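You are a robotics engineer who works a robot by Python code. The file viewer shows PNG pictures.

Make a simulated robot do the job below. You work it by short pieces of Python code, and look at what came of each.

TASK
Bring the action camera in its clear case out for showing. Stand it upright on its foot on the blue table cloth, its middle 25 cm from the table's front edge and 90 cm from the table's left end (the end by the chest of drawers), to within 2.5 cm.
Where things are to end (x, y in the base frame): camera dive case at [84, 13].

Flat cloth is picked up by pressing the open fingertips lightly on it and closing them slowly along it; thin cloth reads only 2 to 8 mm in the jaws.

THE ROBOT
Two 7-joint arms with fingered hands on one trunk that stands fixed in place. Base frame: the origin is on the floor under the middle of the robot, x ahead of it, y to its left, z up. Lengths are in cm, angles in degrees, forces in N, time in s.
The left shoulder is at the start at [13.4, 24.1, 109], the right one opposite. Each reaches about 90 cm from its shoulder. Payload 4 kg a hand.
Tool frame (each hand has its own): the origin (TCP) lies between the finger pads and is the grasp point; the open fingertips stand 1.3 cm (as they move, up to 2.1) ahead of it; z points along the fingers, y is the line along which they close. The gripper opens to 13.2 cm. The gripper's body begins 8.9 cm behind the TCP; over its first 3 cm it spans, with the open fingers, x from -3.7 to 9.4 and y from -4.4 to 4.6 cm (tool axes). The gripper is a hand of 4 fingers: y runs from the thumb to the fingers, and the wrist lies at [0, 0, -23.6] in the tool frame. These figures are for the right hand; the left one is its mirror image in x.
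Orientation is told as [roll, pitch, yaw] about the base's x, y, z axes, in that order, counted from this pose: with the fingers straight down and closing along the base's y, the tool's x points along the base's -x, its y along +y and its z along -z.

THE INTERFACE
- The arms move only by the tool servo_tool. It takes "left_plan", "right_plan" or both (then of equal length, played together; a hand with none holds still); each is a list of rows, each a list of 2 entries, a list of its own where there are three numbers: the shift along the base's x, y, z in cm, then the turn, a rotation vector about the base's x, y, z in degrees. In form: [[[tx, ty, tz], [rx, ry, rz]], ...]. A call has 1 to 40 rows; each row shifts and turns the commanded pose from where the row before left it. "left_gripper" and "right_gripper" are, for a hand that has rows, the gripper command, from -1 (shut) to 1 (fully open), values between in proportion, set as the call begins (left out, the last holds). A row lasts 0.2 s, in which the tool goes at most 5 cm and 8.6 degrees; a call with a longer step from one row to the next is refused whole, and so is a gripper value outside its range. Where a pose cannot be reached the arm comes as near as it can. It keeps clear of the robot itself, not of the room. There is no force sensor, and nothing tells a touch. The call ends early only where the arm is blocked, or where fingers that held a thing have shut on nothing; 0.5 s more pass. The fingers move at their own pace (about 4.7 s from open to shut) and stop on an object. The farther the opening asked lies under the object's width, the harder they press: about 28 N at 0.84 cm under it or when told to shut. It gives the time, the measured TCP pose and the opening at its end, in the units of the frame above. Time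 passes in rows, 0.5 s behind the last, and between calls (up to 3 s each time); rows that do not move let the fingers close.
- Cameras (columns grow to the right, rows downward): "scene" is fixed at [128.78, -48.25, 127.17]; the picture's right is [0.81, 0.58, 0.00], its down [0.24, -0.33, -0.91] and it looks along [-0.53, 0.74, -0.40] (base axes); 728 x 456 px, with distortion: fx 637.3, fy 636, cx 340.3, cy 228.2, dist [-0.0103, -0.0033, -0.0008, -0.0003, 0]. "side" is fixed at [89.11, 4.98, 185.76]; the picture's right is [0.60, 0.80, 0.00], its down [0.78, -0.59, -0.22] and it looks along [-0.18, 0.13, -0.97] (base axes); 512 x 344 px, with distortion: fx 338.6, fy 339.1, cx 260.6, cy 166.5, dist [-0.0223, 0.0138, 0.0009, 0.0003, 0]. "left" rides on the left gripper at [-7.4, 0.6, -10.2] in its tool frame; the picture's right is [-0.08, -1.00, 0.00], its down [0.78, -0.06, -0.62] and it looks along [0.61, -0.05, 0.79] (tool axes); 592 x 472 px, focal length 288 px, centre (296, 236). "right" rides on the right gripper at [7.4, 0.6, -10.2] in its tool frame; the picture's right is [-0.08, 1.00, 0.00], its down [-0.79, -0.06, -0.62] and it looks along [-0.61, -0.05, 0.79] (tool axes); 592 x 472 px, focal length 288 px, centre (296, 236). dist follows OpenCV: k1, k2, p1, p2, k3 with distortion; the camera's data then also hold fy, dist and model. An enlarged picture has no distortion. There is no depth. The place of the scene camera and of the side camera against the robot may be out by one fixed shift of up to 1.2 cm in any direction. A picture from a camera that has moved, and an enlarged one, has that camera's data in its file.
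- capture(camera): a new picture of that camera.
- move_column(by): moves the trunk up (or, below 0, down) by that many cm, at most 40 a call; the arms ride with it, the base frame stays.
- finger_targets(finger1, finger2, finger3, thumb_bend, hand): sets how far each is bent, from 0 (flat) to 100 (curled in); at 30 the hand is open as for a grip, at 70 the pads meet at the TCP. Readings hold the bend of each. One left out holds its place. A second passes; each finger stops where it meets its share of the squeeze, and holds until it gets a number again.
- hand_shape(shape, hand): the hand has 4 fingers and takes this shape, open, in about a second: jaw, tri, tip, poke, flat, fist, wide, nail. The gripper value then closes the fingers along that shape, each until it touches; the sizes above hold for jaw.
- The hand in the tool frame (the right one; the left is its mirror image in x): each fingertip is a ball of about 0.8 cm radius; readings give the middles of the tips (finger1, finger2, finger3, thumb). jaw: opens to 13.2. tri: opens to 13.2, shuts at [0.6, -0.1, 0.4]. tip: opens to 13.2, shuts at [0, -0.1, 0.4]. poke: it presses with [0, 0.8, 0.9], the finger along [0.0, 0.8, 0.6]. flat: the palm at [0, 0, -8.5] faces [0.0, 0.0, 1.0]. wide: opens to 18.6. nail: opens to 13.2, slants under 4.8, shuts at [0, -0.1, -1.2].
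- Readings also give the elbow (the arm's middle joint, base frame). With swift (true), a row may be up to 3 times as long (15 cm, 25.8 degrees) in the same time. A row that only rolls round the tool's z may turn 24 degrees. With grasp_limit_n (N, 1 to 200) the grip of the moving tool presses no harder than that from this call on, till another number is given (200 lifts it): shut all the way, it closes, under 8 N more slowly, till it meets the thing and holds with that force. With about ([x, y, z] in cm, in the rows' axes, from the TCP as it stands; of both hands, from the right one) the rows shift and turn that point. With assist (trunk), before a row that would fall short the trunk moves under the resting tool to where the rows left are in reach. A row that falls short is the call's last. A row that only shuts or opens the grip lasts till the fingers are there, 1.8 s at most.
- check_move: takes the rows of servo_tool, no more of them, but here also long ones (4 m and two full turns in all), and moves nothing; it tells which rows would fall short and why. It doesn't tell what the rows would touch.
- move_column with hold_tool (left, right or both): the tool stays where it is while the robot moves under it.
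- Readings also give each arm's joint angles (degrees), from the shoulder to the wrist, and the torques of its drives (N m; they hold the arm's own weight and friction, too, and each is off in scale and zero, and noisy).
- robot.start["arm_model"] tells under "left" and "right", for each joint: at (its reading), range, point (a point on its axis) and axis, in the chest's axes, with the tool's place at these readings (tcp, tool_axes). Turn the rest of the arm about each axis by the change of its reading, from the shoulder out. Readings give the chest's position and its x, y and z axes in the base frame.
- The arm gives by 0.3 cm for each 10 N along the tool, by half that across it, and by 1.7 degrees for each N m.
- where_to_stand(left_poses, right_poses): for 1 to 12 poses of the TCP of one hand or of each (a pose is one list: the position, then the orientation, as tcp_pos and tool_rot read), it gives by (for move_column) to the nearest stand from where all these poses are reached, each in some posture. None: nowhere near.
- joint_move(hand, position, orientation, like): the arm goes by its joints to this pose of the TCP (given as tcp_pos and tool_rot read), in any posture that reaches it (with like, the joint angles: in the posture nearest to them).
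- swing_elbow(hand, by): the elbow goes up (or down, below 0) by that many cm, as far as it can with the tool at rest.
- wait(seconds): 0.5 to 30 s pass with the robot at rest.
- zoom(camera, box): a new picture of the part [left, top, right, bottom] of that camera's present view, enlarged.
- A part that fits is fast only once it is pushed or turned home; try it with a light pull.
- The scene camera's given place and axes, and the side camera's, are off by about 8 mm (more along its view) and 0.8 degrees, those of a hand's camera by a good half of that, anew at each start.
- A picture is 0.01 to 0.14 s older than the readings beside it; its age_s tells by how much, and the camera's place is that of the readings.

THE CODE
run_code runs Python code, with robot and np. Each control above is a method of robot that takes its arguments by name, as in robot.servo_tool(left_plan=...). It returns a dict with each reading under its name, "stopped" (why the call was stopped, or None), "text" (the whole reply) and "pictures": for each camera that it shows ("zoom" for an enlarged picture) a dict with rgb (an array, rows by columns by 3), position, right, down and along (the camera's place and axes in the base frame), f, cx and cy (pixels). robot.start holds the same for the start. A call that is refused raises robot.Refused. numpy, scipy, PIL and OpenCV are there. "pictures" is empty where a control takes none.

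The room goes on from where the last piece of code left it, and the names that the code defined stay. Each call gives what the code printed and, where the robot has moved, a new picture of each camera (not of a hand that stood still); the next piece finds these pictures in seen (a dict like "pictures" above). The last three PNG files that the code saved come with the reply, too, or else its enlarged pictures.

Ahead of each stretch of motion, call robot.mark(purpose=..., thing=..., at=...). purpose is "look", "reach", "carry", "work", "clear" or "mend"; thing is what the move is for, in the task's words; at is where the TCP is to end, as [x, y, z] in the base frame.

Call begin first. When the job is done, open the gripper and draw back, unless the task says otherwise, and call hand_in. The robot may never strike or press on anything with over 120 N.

Request:
begin()

```text
The code runs in /workdir/runs/start0.
time: 0.0
left_tcp_pos: [49.45, 42.95, 106.42]
left_tool_rot: [0.0, 0.0, -0.1]
left_finger_gap: 13.21
left_shape: jaw
left_bend: [30.0, 30.0, 30.0, 30.0]
left_fingertips: [[-2.27, 7.41, 0.49], [0.04, 7.36, 0.56], [2.26, 7.33, 0.49], [-0.02, -7.63, 0.45]]
left_joint angles: [169.4, -14.8, -52.6, 103.1, 33.7, -71.9, 32.0]
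left_joint torques: [16.69, -1.79, -4.36, -4.12, 0.12, 0.03, -0.02]
left_elbow: [31.58, 17.5, 137.42]
right_tcp_pos: [45.94, -1.55, 102.31]
right_tool_rot: [-0.1, 0.0, 0.1]
right_finger_gap: 13.17
right_shape: jaw
right_bend: [30.0, 30.0, 30.0, 30.0]
right_fingertips: [[2.24, 7.43, 0.54], [0.02, 7.38, 0.51], [-2.25, 7.41, 0.47], [-0.01, -7.5, 0.49]]
right_joint angles: [169.4, 9.8, 54.0, 109.6, -33.1, -63.4, -25.4]
right_joint torques: [11.08, 4.41, 4.14, -3.82, 0.16, 0.01, -0.04]
right_elbow: [31.67, -27.4, 137.82]
trunk travel left (down, up): [-10.7, 24.4]
chest position: [11.53, 0.01, 109.72]
chest axes: [[0.9452, 0.0004, -0.3264], [-0.0004, 1.0, 0.0], [0.3264, 0.0001, 0.9452]]
at 0 s; pictures: scene, right, left, side
```

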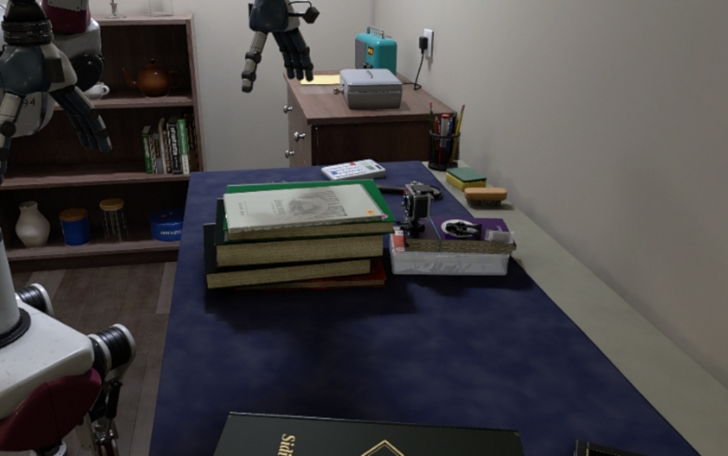

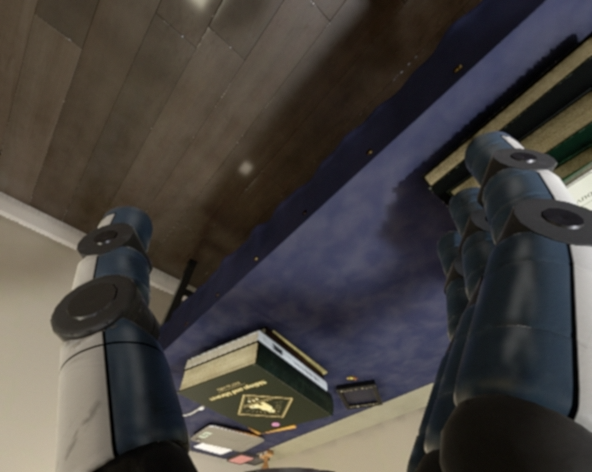

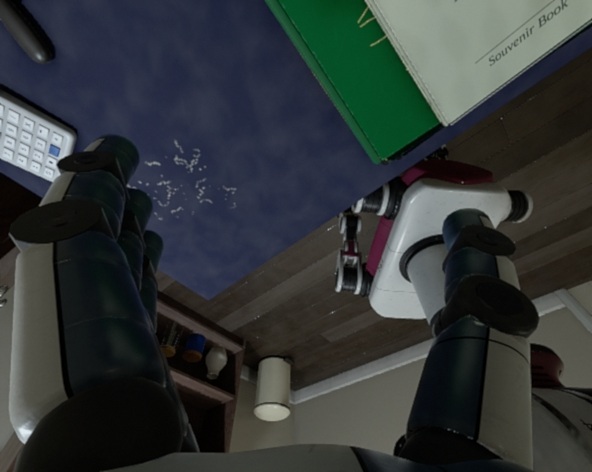

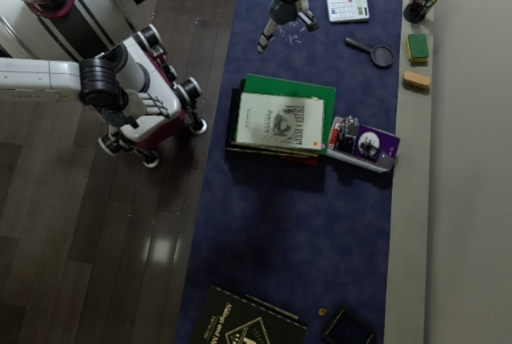

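```python
from PIL import Image
import json
print(robot.start.keys())
for k,p in robot.start['pictures'].items():
    print(k,{a:b for a,b in p.items() if a!='rgb'})
print(robot.start['arm_model'])
def save(r,name):
    p=r['pictures']; k=list(p.keys())[0]
    Image.fromarray(p[k]['rgb']).save(name); return p[k]
z1=save(robot.zoom(camera='scene',box=[375,165,535,285]),'z1.png')
z2=save(robot.zoom(camera='side',box=[315,100,415,180]),'z2.png')
z3=save(robot.zoom(camera='scene',box=[385,172,455,242]),'z3.png')
for p in (z1,z2,z3): print(p['rgb'].shape,{a:b for a,b in p.items() if a!='rgb'})
```

```text
dict_keys(['stopped', 'text', 'time', 'left_tcp_pos', 'left_tool_rot', 'left_finger_gap', 'left_shape', 'left_bend', 'left_fingertips', 'left_joint angles', 'left_joint torques', 'left_elbow', 'right_tcp_pos', 'right_tool_rot', 'right_finger_gap', 'right_shape', 'right_bend', 'right_fingertips', 'right_joint angles', 'right_joint torques', 'right_elbow', 'trunk travel left (down, up)', 'chest position', 'chest axes', 'pictures', 'arm_model'])
scene {'position': array([128.78, -48.25, 127.17]), 'right': array([0.8138, 0.5811, 0.    ]), 'down': array([ 0.2351, -0.3292, -0.9145]), 'along': array([-0.5315,  0.7443, -0.4045]), 'f': 637.3, 'cx': 340.3, 'cy': 228.2, 'fy': 636.0, 'dist': array([-0.0103, -0.0033, -0.0008, -0.0003,  0.    ]), 'model': 'radial', 'age_s': 0.108}
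right {'position': array([ 38.64,  -1.12, 112.5 ]), 'right': array([ 7.600e-02,  9.971e-01, -4.000e-04]), 'down': array([ 0.7852, -0.0596,  0.6164]), 'along': array([ 0.6145, -0.0471, -0.7874]), 'f': 287.5, 'cx': 296.0, 'cy': 236.0, 'age_s': 0.053}
left {'position': array([ 56.81,  43.58, 116.55]), 'right': array([ 7.900e-02, -9.968e-01,  3.000e-04]), 'down': array([-0.7853, -0.0621,  0.616 ]), 'along': array([-0.614 , -0.0489, -0.7878]), 'f': 287.5, 'cx': 296.0, 'cy': 236.0, 'age_s': 0.03}
side {'position': array([ 89.11,   4.98, 185.76]), 'right': array([0.6015, 0.7989, 0.    ]), 'down': array([ 0.7787, -0.5863, -0.2235]), 'along': array([-0.1785,  0.1344, -0.9747]), 'f': 338.6, 'cx': 260.6, 'cy': 166.5, 'fy': 339.1, 'dist': array([-0.0223,  0.0138,  0.0009,  0.0003,  0.    ]), 'model': 'radial', 'age_s': 0.09}
{'left': {'at': [169.44, -14.82, -52.57, 103.11, 33.72, -71.86, 32.05], 'range': [[-66.0, 170.0], [-23.0, 147.0], [-147.0, 147.0], [2.0, 144.0], [-164.0, 164.0], [-115.0, 115.0], [-172.0, 172.0]], 'point': [[2.0, 17.02, 0.0], [2.0, 24.12, 0.0], [3.82, 21.48, 9.79], [10.01, 17.67, 32.89], [16.83, 25.61, 34.45], [29.28, 42.97, 31.66], [31.08, 42.97, 26.46]], 'axis': [[0.0, -1.0, 0.0], [-0.9831, 0.0, 0.1832], [-0.1771, 0.2558, -0.9504], [-0.7521, 0.5876, 0.2984], [-0.578, -0.8057, 0.1296], [0.8013, -0.5304, 0.2768], [-0.3265, -0.0001, 0.9452]], 'slides': [False, False, False, False, False, False, False], 'tcp': [37.0, 42.97, 9.32], 'tool_axes': [[-0.9452, -0.0003, -0.3265], [-0.0003, 1.0, 0.0], [0.3265, 0.0001, -0.9452]]}, 'right': {'at': [169.36, 9.84, 54.03, 109.57, -33.06, -63.42, -25.36], 'range': [[-66.0, 170.0], [-23.0, 147.0], [-147.0, 147.0], [2.0, 144.0], [-164.0, 164.0], [-115.0, 115.0], [-172.0, 172.0]], 'point': [[2.0, -17.02, 0.0], [2.0, -24.12, 0.0],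 [3.87, -25.88, 9.97], [10.08, -27.56, 33.32], [16.36, -19.04, 33.1], [27.28, -1.62, 26.67], [29.07, -1.62, 21.47]], 'axis': [[0.0, -1.0, 0.0], [0.9828, 0.0, -0.1847], [0.182, -0.1709, 0.9683], [-0.7769, 0.5787, 0.2481], [0.507, 0.8086, -0.2984], [0.8548, -0.4272, 0.2948], [0.3261, 0.0001, -0.9453]], 'slides': [False, False, False, False, False, False, False], 'tcp': [34.98, -1.62, 4.32], 'tool_axes': [[-0.9453, -0.0013, -0.3261], [-0.0012, 1.0, -0.0003], [0.3261, 0.0001, -0.9453]]}}
(453, 728, 3) {'position': array([128.78, -48.25, 127.17]), 'right': array([0.8138, 0.5811, 0.    ]), 'down': array([ 0.2351, -0.3292, -0.9145]), 'along': array([-0.5315,  0.7443, -0.4045]), 'f': 2399.4, 'cx': -68.5, 'cy': 238.5, 'age_s': 0.108}
(346, 512, 3) {'position': array([ 89.11,   4.98, 185.76]), 'right': array([0.6015, 0.7989, 0.    ]), 'down': array([ 0.7787, -0.5863, -0.2235]), 'along': array([-0.1785,  0.1344, -0.9747]), 'f': 1457.4, 'cx': -195.1, 'cy': 287.3, 'age_s': 0.09}
(453, 728, 3) {'position': array([128.78, -48.25, 127.17]), 'right': array([0.8138, 0.5811, 0.    ]), 'down': array([ 0.2351, -0.3292, -0.9145]), 'along': array([-0.5315,  0.7443, -0.4045]), 'f': 4120.5, 'cx': -151.6, 'cy': 363.7, 'age_s': 0.108}
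at 0 s; pictures: z1.png, z2.png, z3.png
```

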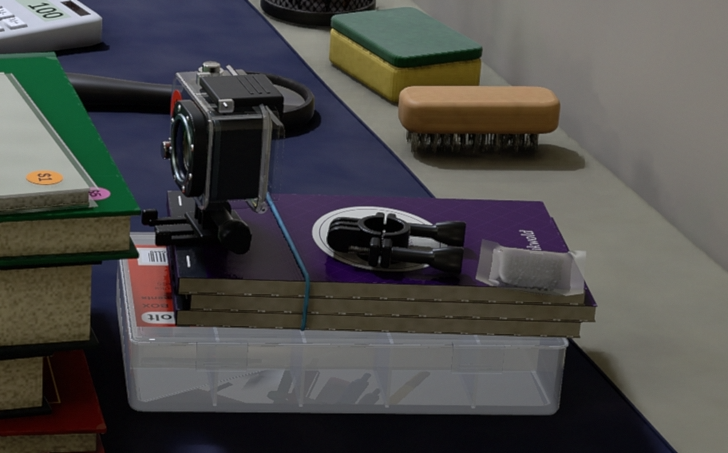

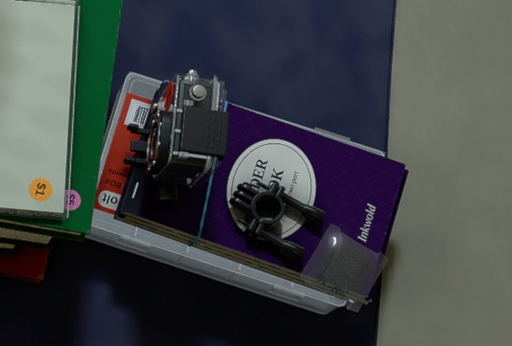

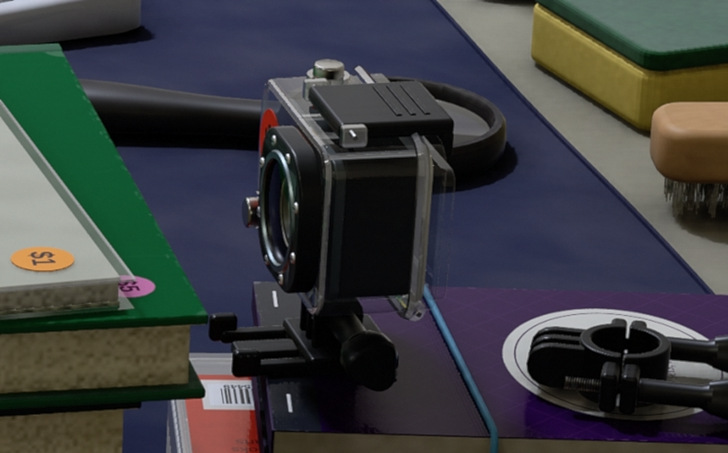

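```python
import cv2
def ray(p,u,v):
    if 'dist' in p:
        K=np.array([[p['f'],0,p['cx']],[0,p['fy'],p['cy']],[0,0,1]])
        x,y=cv2.undistortPoints(np.array([[[u,v]]],float),K,np.array(p['dist']))[0,0]
    else:
        x=(u-p['cx'])/p['f']; y=(v-p['cy'])/p['f']
    d=np.array(p['along'])+x*np.array(p['right'])+y*np.array(p['down'])
    return np.array(p['position'],float),d/np.linalg.norm(d)
def tri(*obs):
    A=np.zeros((3,3));b=np.zeros(3);R=[]
    for p,u,v in obs:
        o,d=ray(p,u,v);M=np.eye(3)-np.outer(d,d);A+=M;b+=M@o;R.append((o,M))
    X=np.linalg.solve(A,b)
    return X.round(2),[round(float(np.linalg.norm(M@(X-o))),2) for o,M in R]
def onz(p,u,v,z):
    o,d=ray(p,u,v);return (o+d*(z-o[2])/d[2]).round(2)
def proj(p,X):
    d=np.array(X,float)-p['position'];c=np.array([d@p['right'],d@p['down'],d@p['along']])
    if 'dist' in p:
        K=np.array([[p['f'],0,p['cx']],[0,p['fy'],p['cy']],[0,0,1]])
        return cv2.projectPoints(c[None],np.zeros(3),np.zeros(3),K,np.array(p['dist']))[0].ravel()
    return np.array([p['cx']+p['f']*c[0]/c[2],p['cy']+p['f']*c[1]/c[2]])
S0=robot.start['pictures']
z4=robot.zoom(camera='side',box=[322,108,372,158])['pictures']['zoom']
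print({a:b for a,b in z4.items() if a!='rgb'},z4['rgb'].shape)
def up(p,name,k=2,gam=0.7):
    im=(255*(p['rgb']/255.)**gam).astype(np.uint8)
    Image.fromarray(im).resize((im.shape[1]*k,im.shape[0]*k),Image.BICUBIC).save(name)
up(z4,'z4.png',3)
up(S0['side'],'side.png',3)
up(S0['scene'],'scene.png',2)
```

```text
{'position': array([ 89.11,   4.98, 185.76]), 'right': array([0.6015, 0.7989, 0.    ]), 'down': array([ 0.7787, -0.5863, -0.2235]), 'along': array([-0.1785,  0.1344, -0.9747]), 'f': 2335.2, 'cx': -341.3, 'cy': 404.1, 'age_s': 0.09} (346, 512, 3)
at 0 s; pictures: z4.png, side.png, scene.png
```

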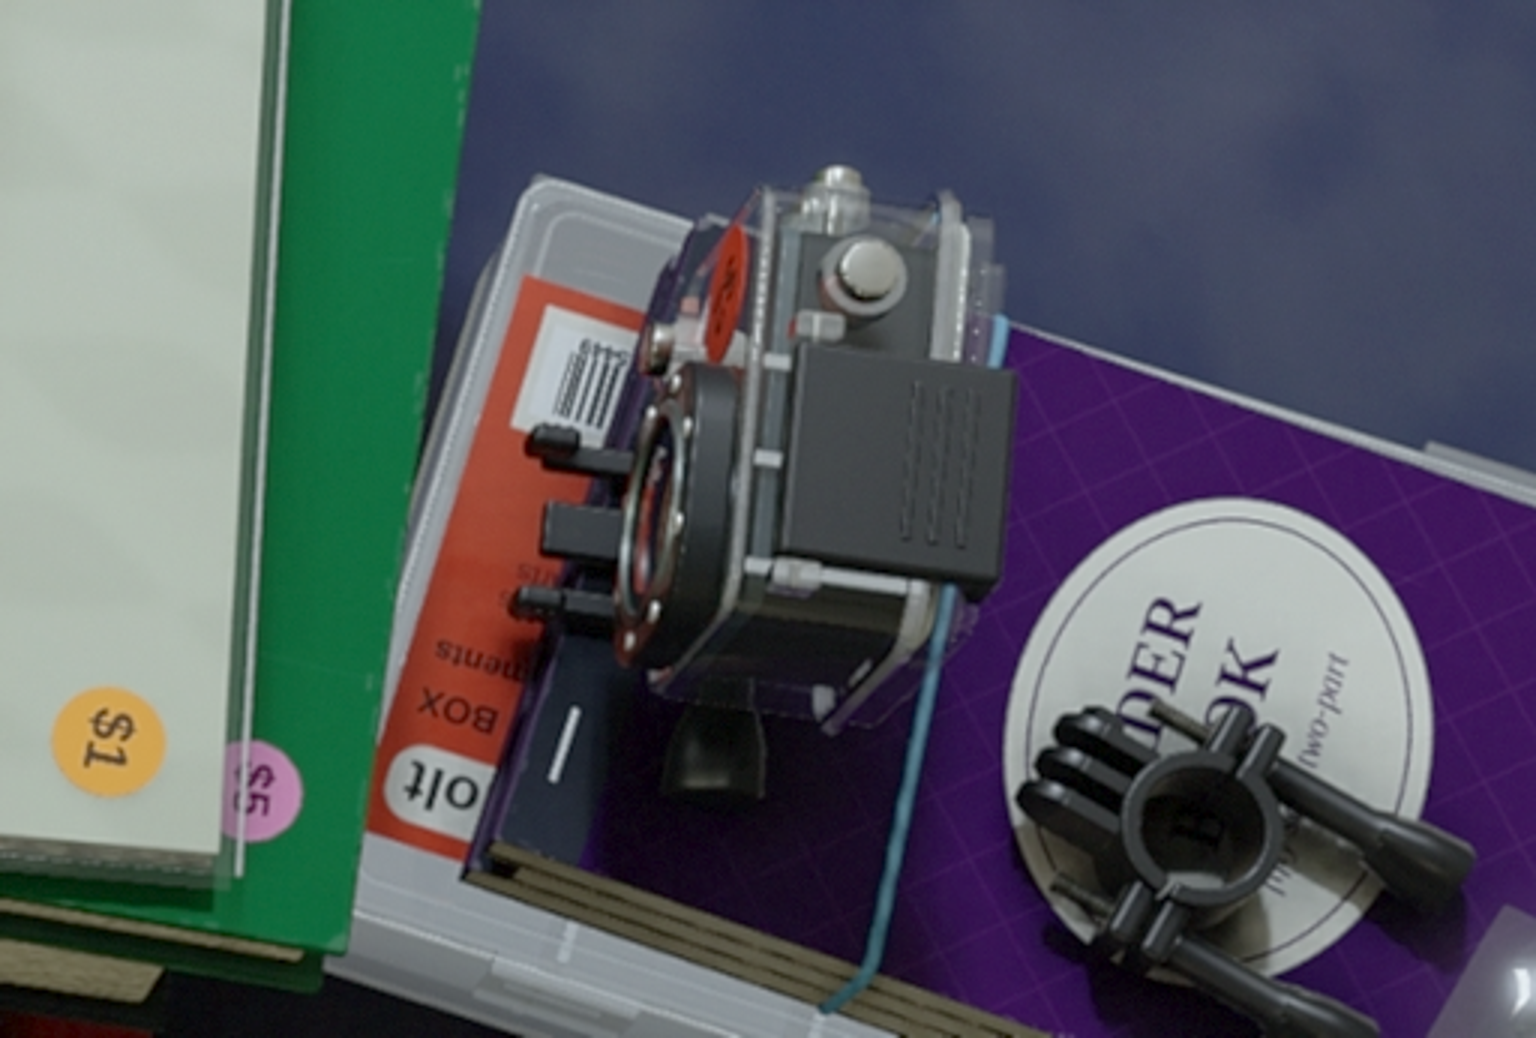

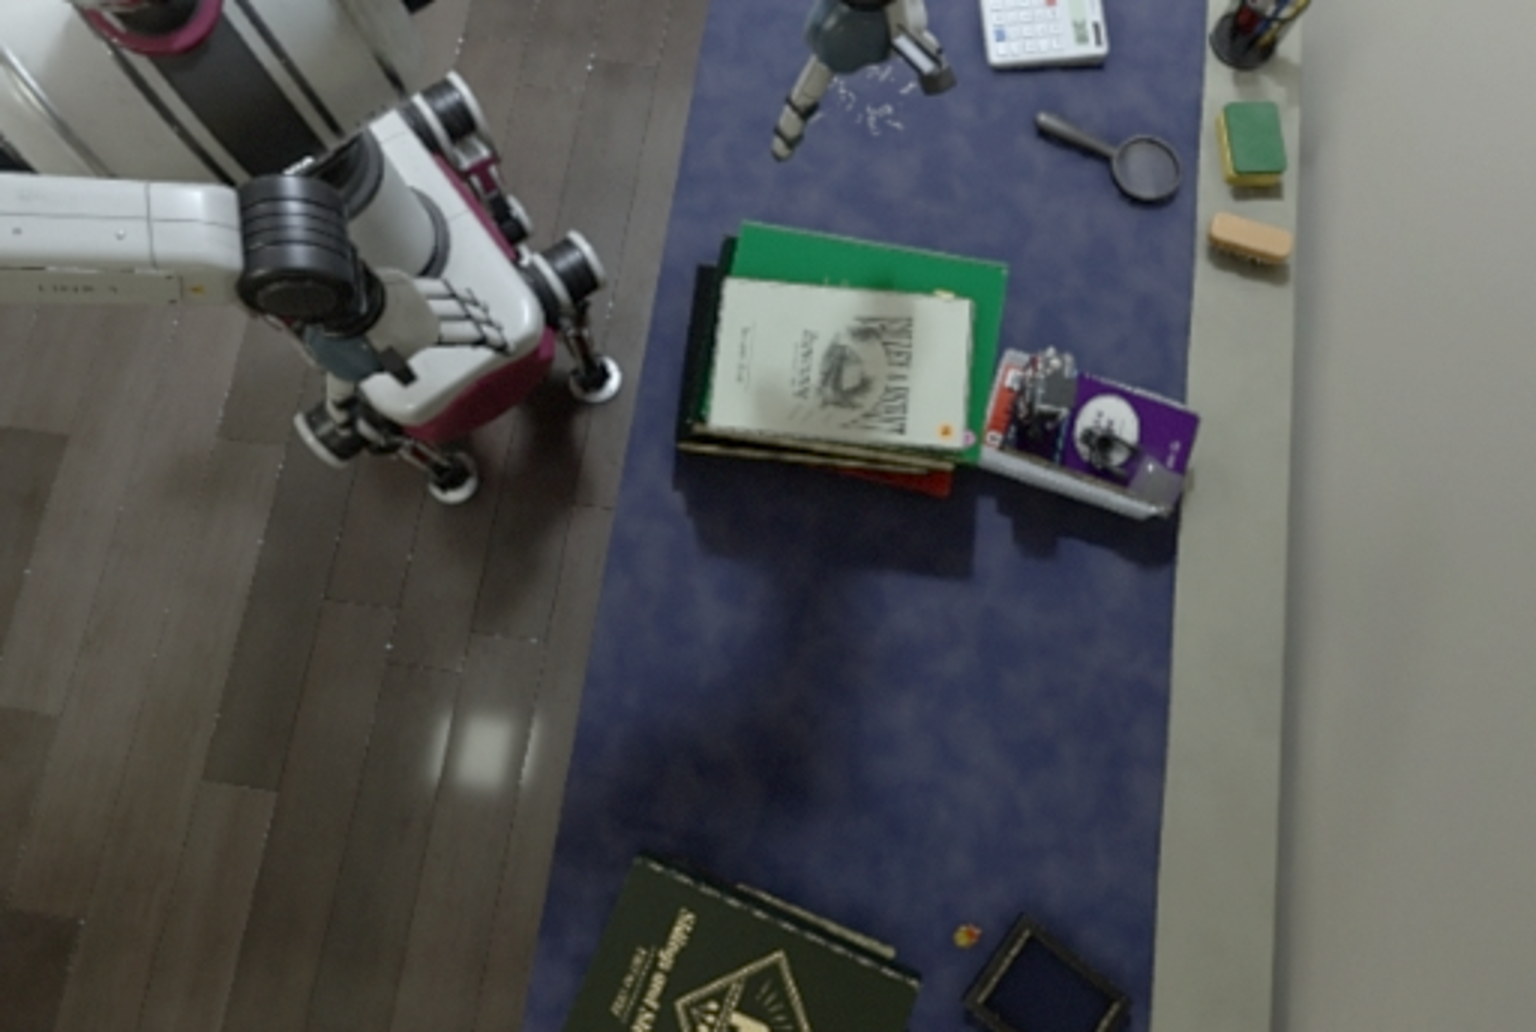

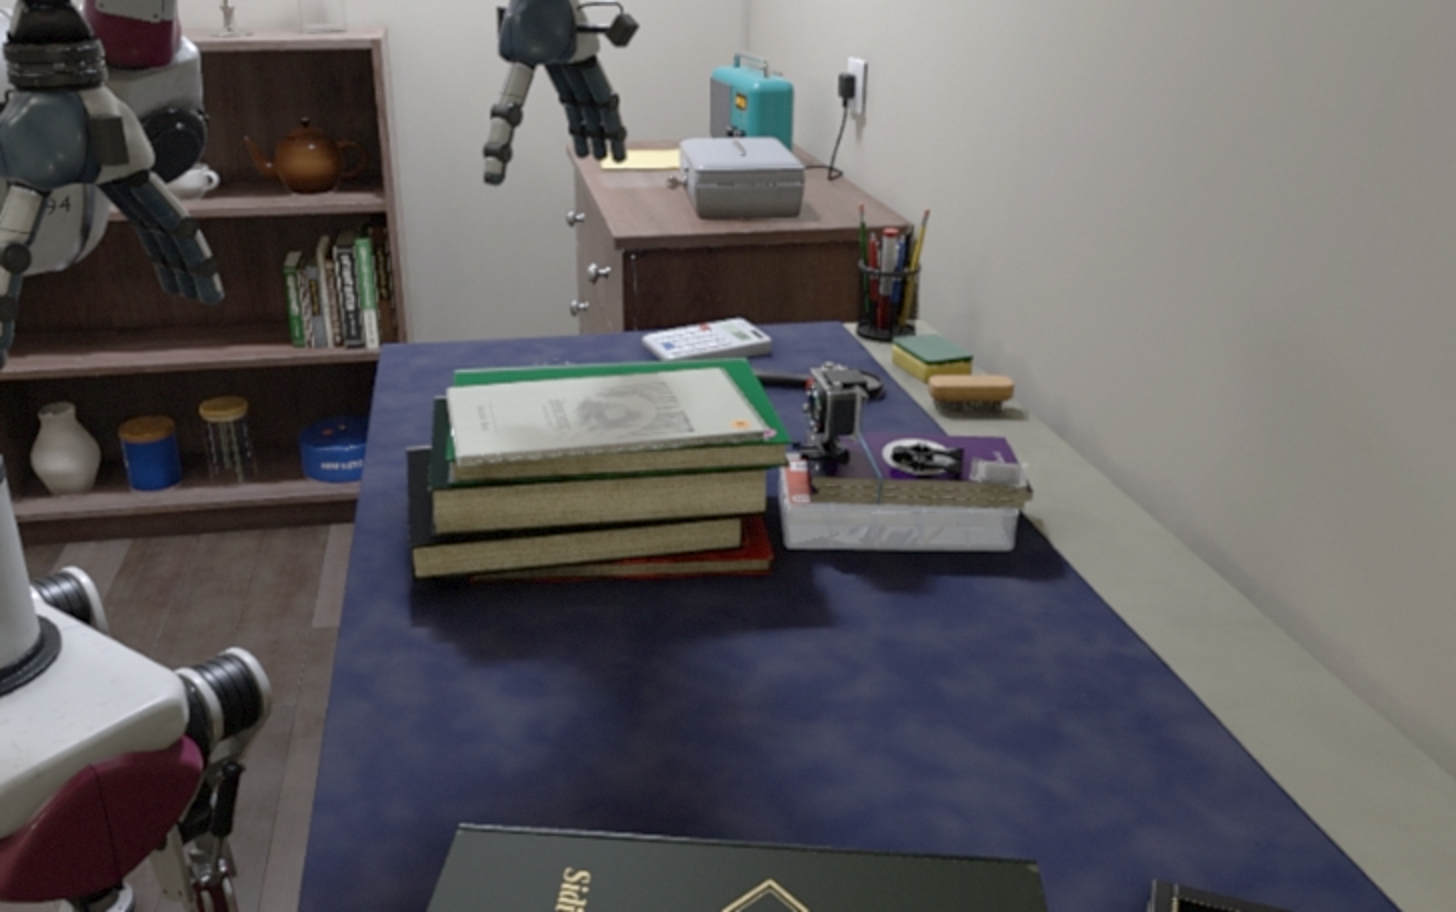

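```python
def u3(u,v,k=3): return ((u+.5)/k-.5,(v+.5)/k-.5)
pts={
'top button':((z3,328,64),(z4,*u3(868,266))),
'latch front far':((z3,310,87),(z4,*u3(799,342))),
'latch back far':((z3,418,82),(z4,*u3(1016,371))),
'latch back near':((z3,452,117),(z4,*u3(1000,581))),
'latch front near':((z3,339,123),(z4,*u3(782,552))),
'$1':((z3,43,259),(z4,*u3(108,741))),
'$5':((z3,133,287),(z4,*u3(252,791))),
'green corner':((z3,207,320),(z4,*u3(346,952))),
'staple':((z3,289,403),(z4,*u3(566,743))),
'front button':((z3,249,211),(z4,*u3(655,348))),
'prong far':((z3,220,315),(z4,*u3(552,436))),
'ring':((z3,626,336),(z4,*u3(1200,826))),
'nb corner':((z1,178,279),(z4,*u3(492,843))),
'band':((z1,308,282),(z4,*u3(872,965))),
}
for k,v in pts.items(): print(k,*tri(*v))
sc,sd=S0['scene'],S0['side']
print('green far right',tri((sc,*u3(746,359,2)),(sd,*u3(1008,264))))
print('green far left',tri((sc,*u3(455,371,2)),(sd,*u3(743,222))),tri((sc,*u3(455,371,2)),(sd,*u3(743,222)),(S0['left'],377,163)))
print('left thumb',tri((sc,*u3(494,175,2)),(sd,*u3(782,150))), 'true',[49.45,42.95-7.6,106.0])
print('proj thumb', proj(sc,[49.45,42.95-7.6,106.0])*2,proj(sd,[49.45,42.95-7.6,106.0])*3)
z5=robot.zoom(camera='scene',box=[225,30,335,100])['pictures']['zoom'];up(z5,'z5.png',2)
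z6=robot.zoom(camera='side',box=[245,0,330,60])['pictures']['zoom'];up(z6,'z6.png',2)
up(z3,'z3b.png',2,0.55)
```

```text
top button [76.22 49.28 87.85] [0.36, 0.36]
latch front far [76.5  47.78 87.66] [0.35, 0.35]
latch back far [78.73 50.05 87.62] [0.39, 0.39]
latch back near [81.07 47.65 87.81] [0.4, 0.4]
latch front near [78.81 45.38 87.83] [0.4, 0.4]
$1 [74.97 36.35 85.91] [0.26, 0.26]
$5 [76.78 37.88 85.03] [0.22, 0.22]
green corner [79.46 37.39 84.93] [0.32, 0.32]
staple [78.41 43.95 79.87] [0.34, 0.34]
front button [74.72 47.76 83.52] [0.35, 0.35]
prong far [74.47 46.76 80.57] [0.34, 0.34]
ring [85.47 50.34 81.44] [0.36, 0.36]
nb corner [78.98 41.99 79.83] [0.33, 0.33]
band [84.03 45.5  79.73] [0.37, 0.37]
green far right (array([64.04, 54.07, 84.47]), [0.27, 0.27])
green far left (array([43.  , 34.15, 84.62]), [0.09, 0.09]) (array([43.64, 33.51, 85.24]), [0.28, 0.53, 0.38])
left thumb (array([ 48.28,  35.59, 104.05]), [0.03, 0.03]) true [49.45, 35.35, 106.0]
proj thumb [500.31839691 154.48450551] [786.47379473 147.55169862]
at 0 s; pictures: z5.png, z6.png, z3b.png
```

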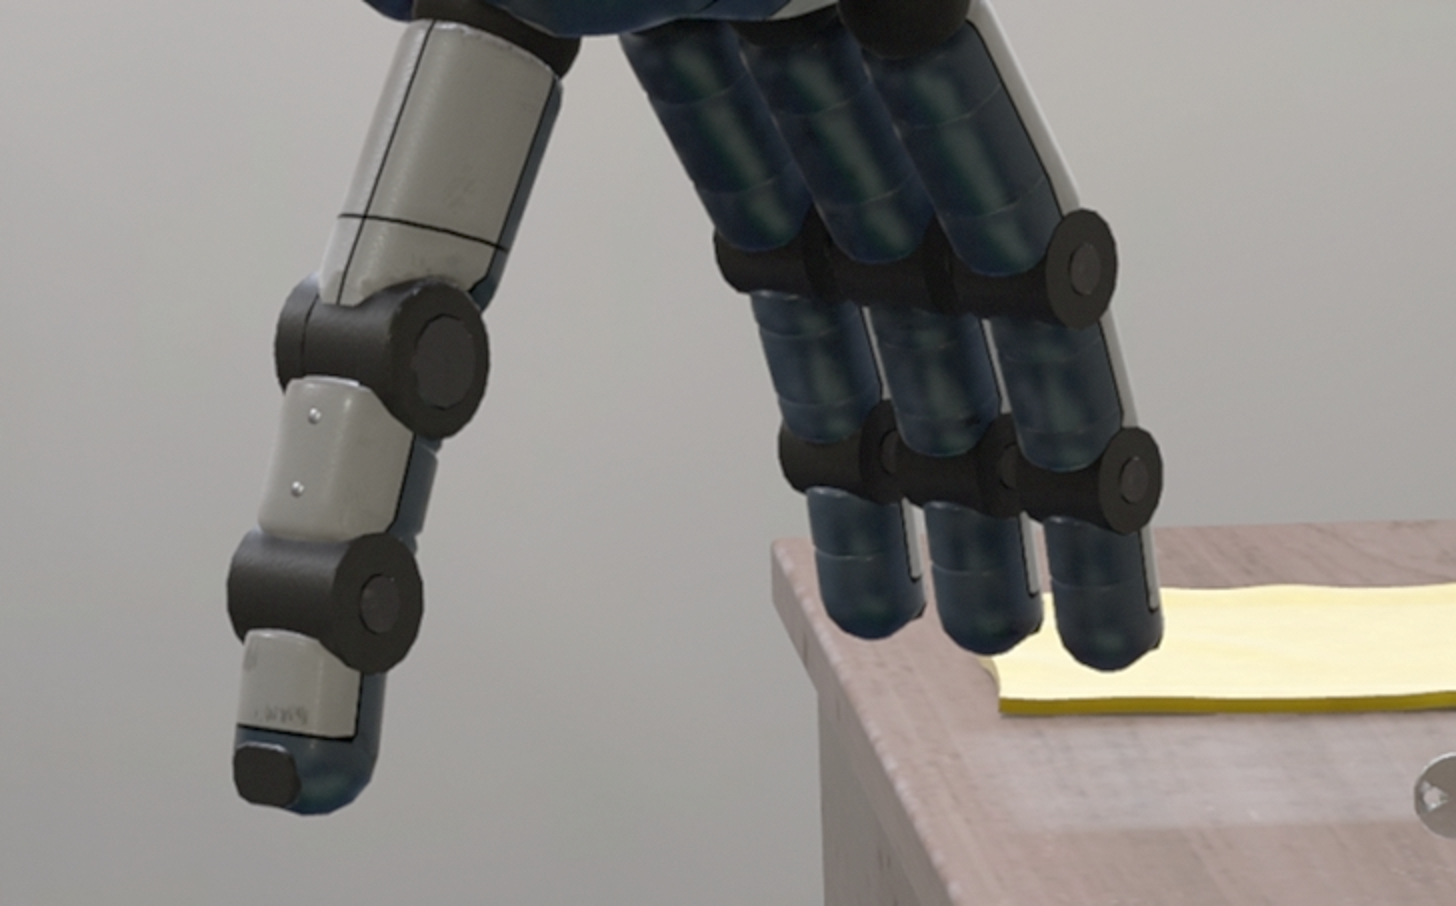

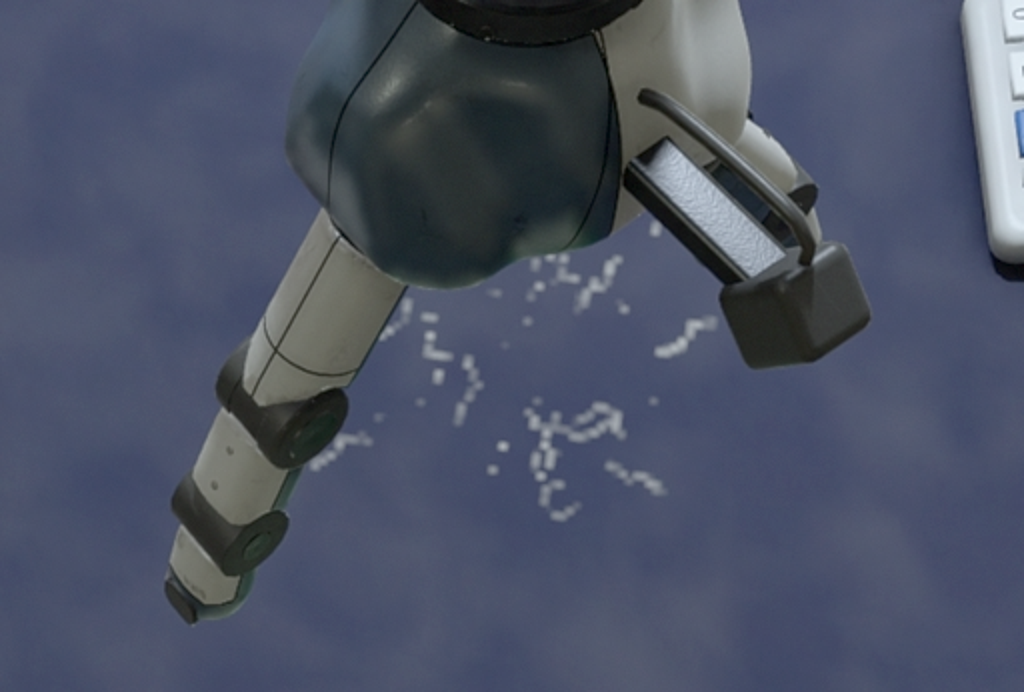

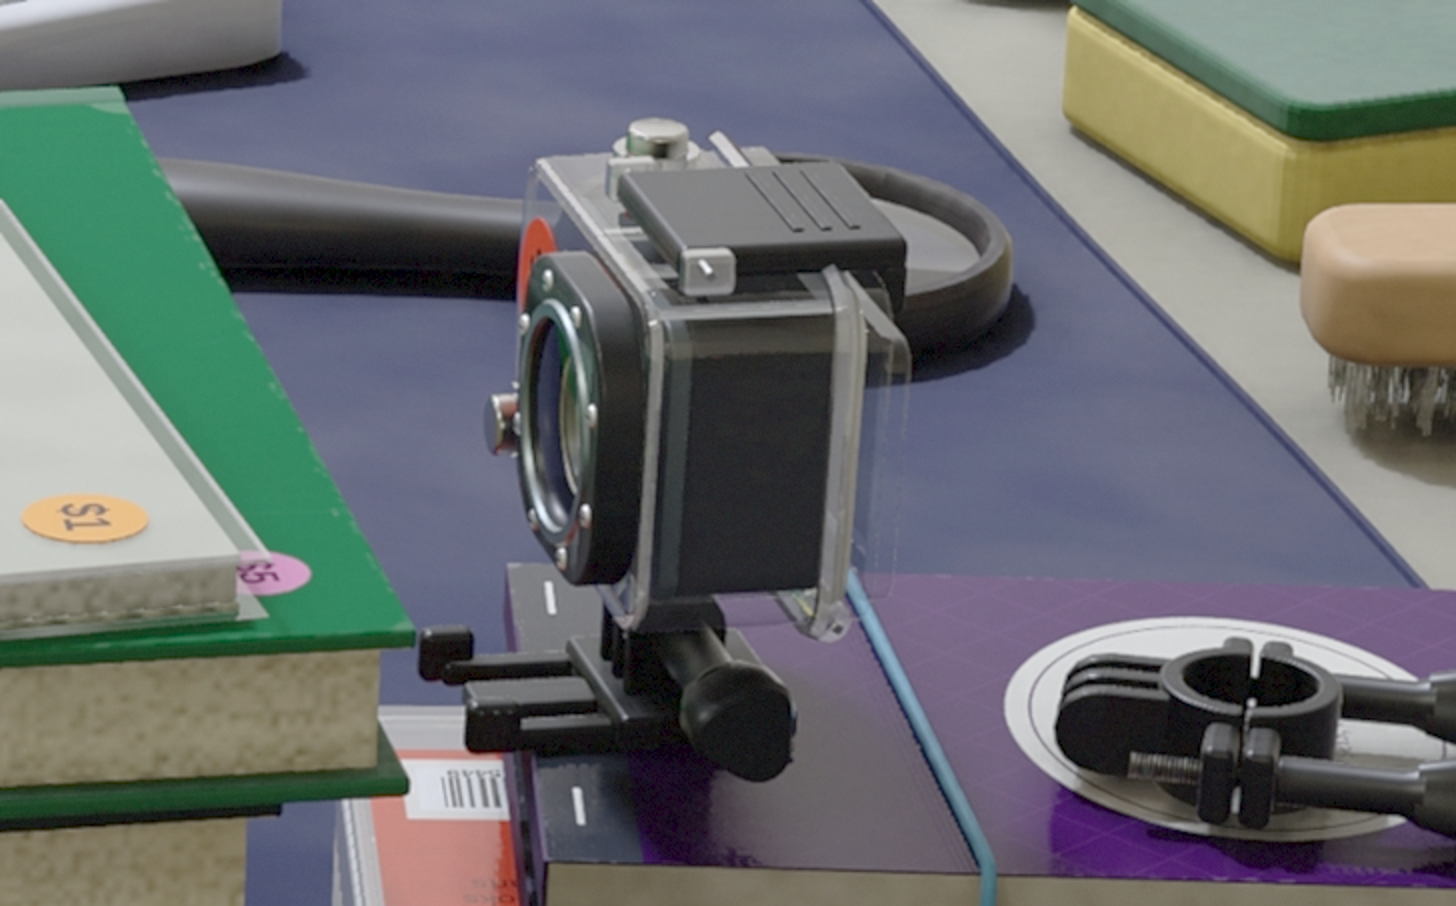

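```python
z7=robot.zoom(camera='scene',box=[0,90,130,190])['pictures']['zoom'];up(z7,'z7.png',2,0.6)
z8=robot.zoom(camera='side',box=[95,80,185,160])['pictures']['zoom'];up(z8,'z8.png',3,0.6)
up(S0['left'],'left.png',2)
```

```text
at 0 s; pictures: z7.png, z8.png, left.png
```

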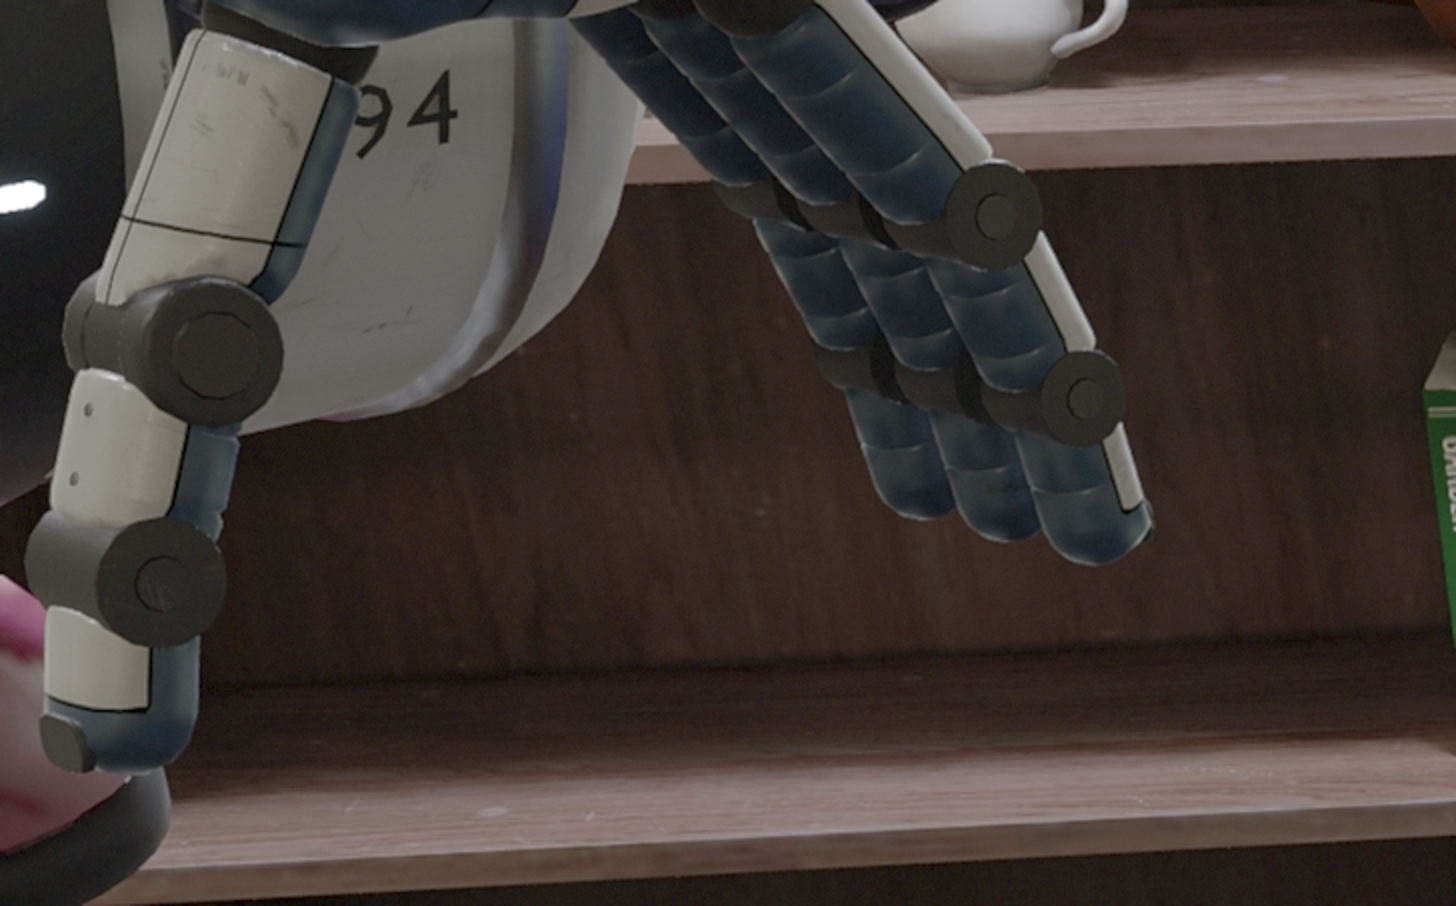

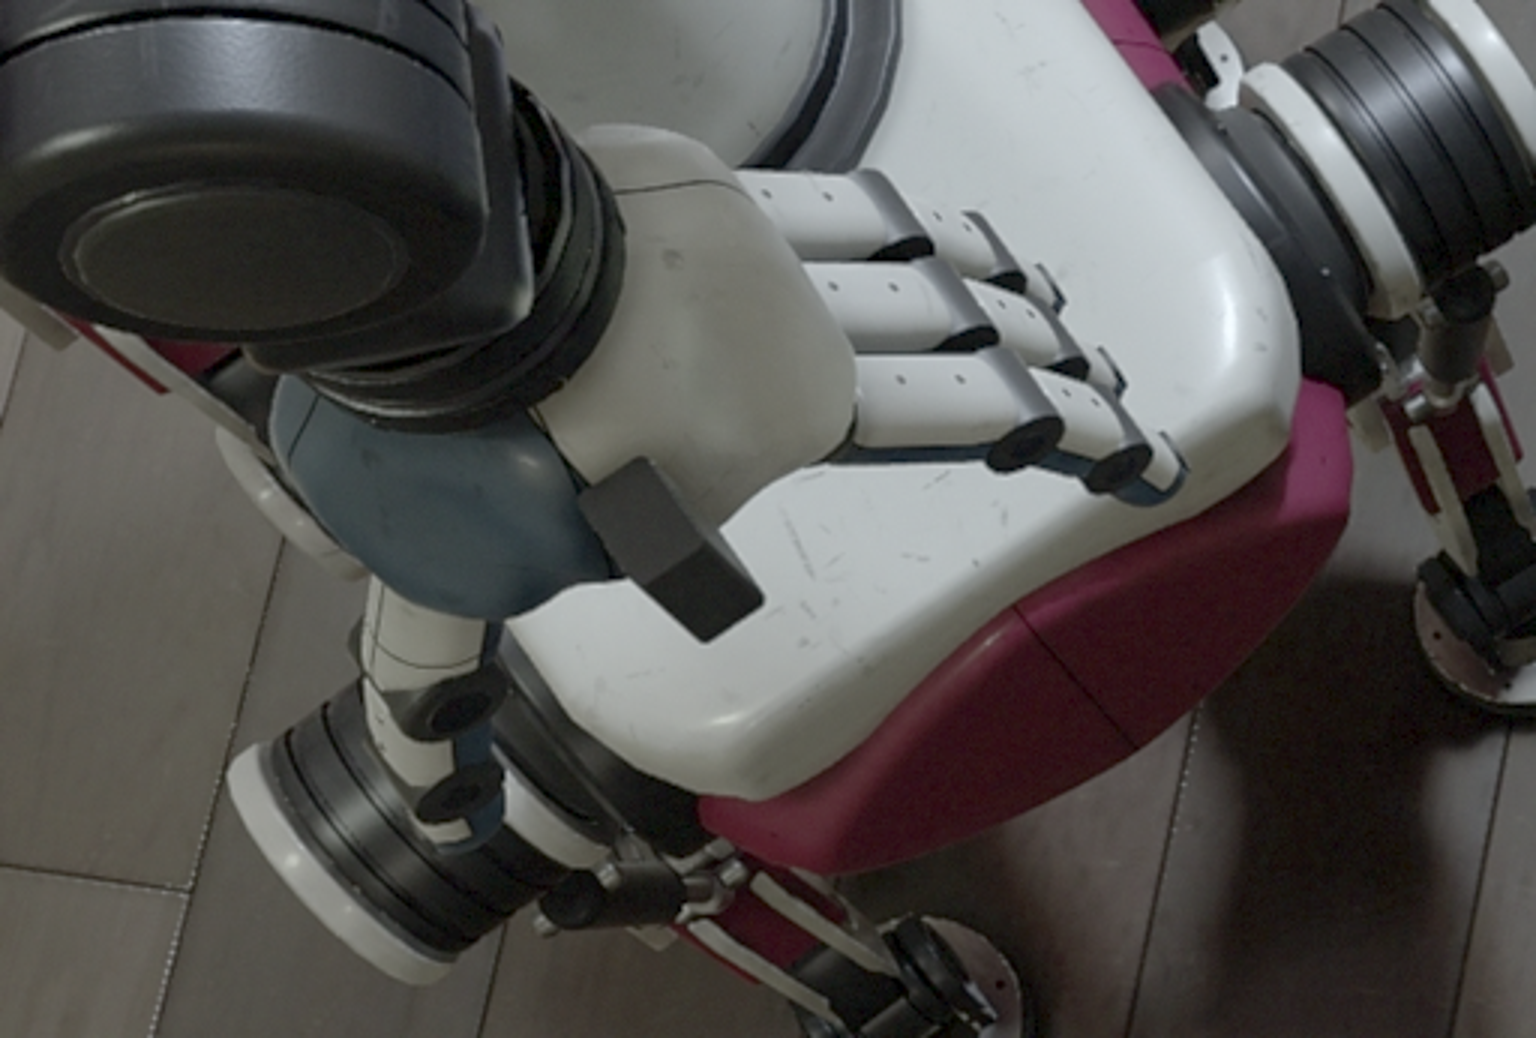

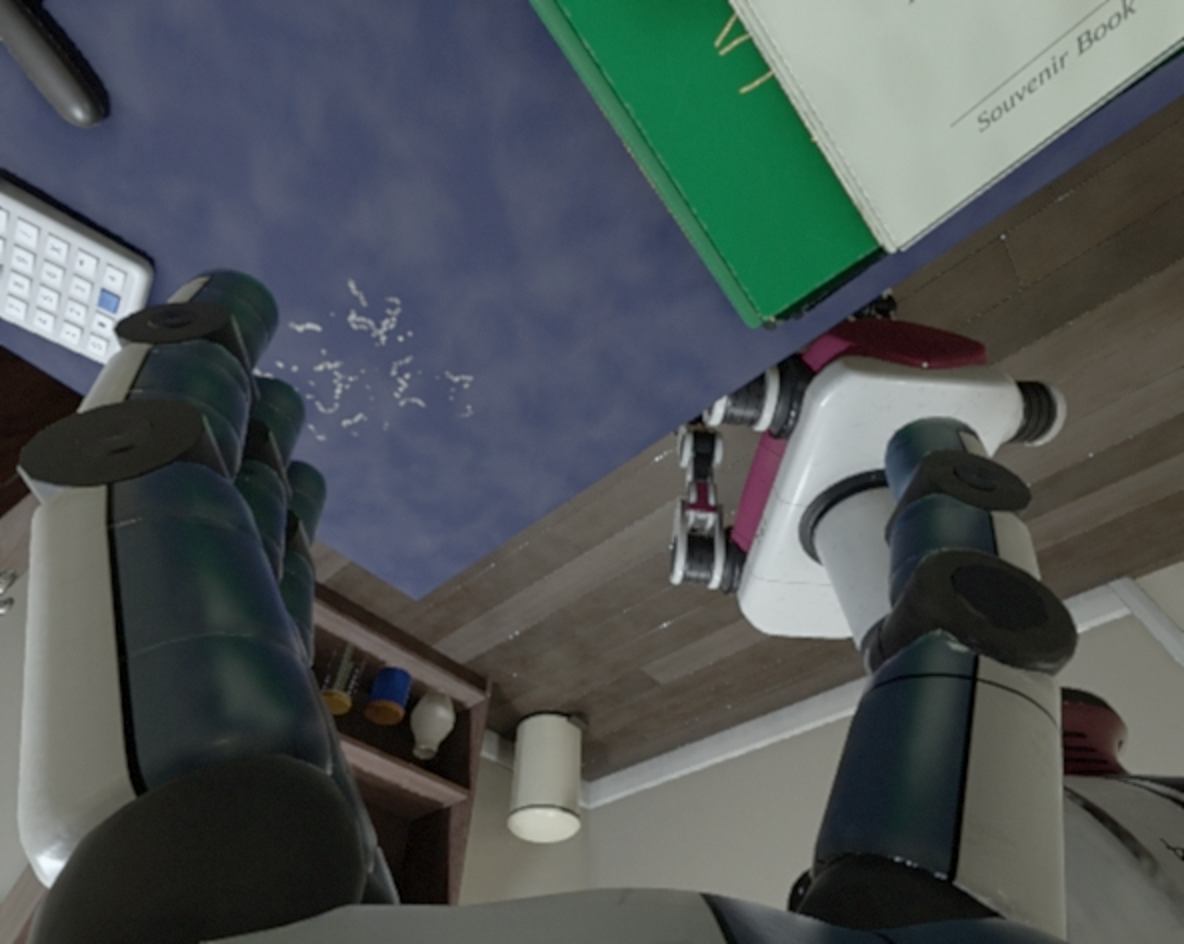

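```python
z9=robot.zoom(camera='right',box=[170,310,400,472])['pictures']['zoom'];up(z9,'z9.png',2,0.7)
z10=robot.zoom(camera='side',box=[190,230,390,344])['pictures']['zoom'];up(z10,'z10.png',3,0.6)
z11=robot.zoom(camera='scene',box=[200,330,650,456])['pictures']['zoom'];up(z11,'z11.png',2,0.6)
```

```text
at 0 s; pictures: z9.png, z10.png, z11.png
```

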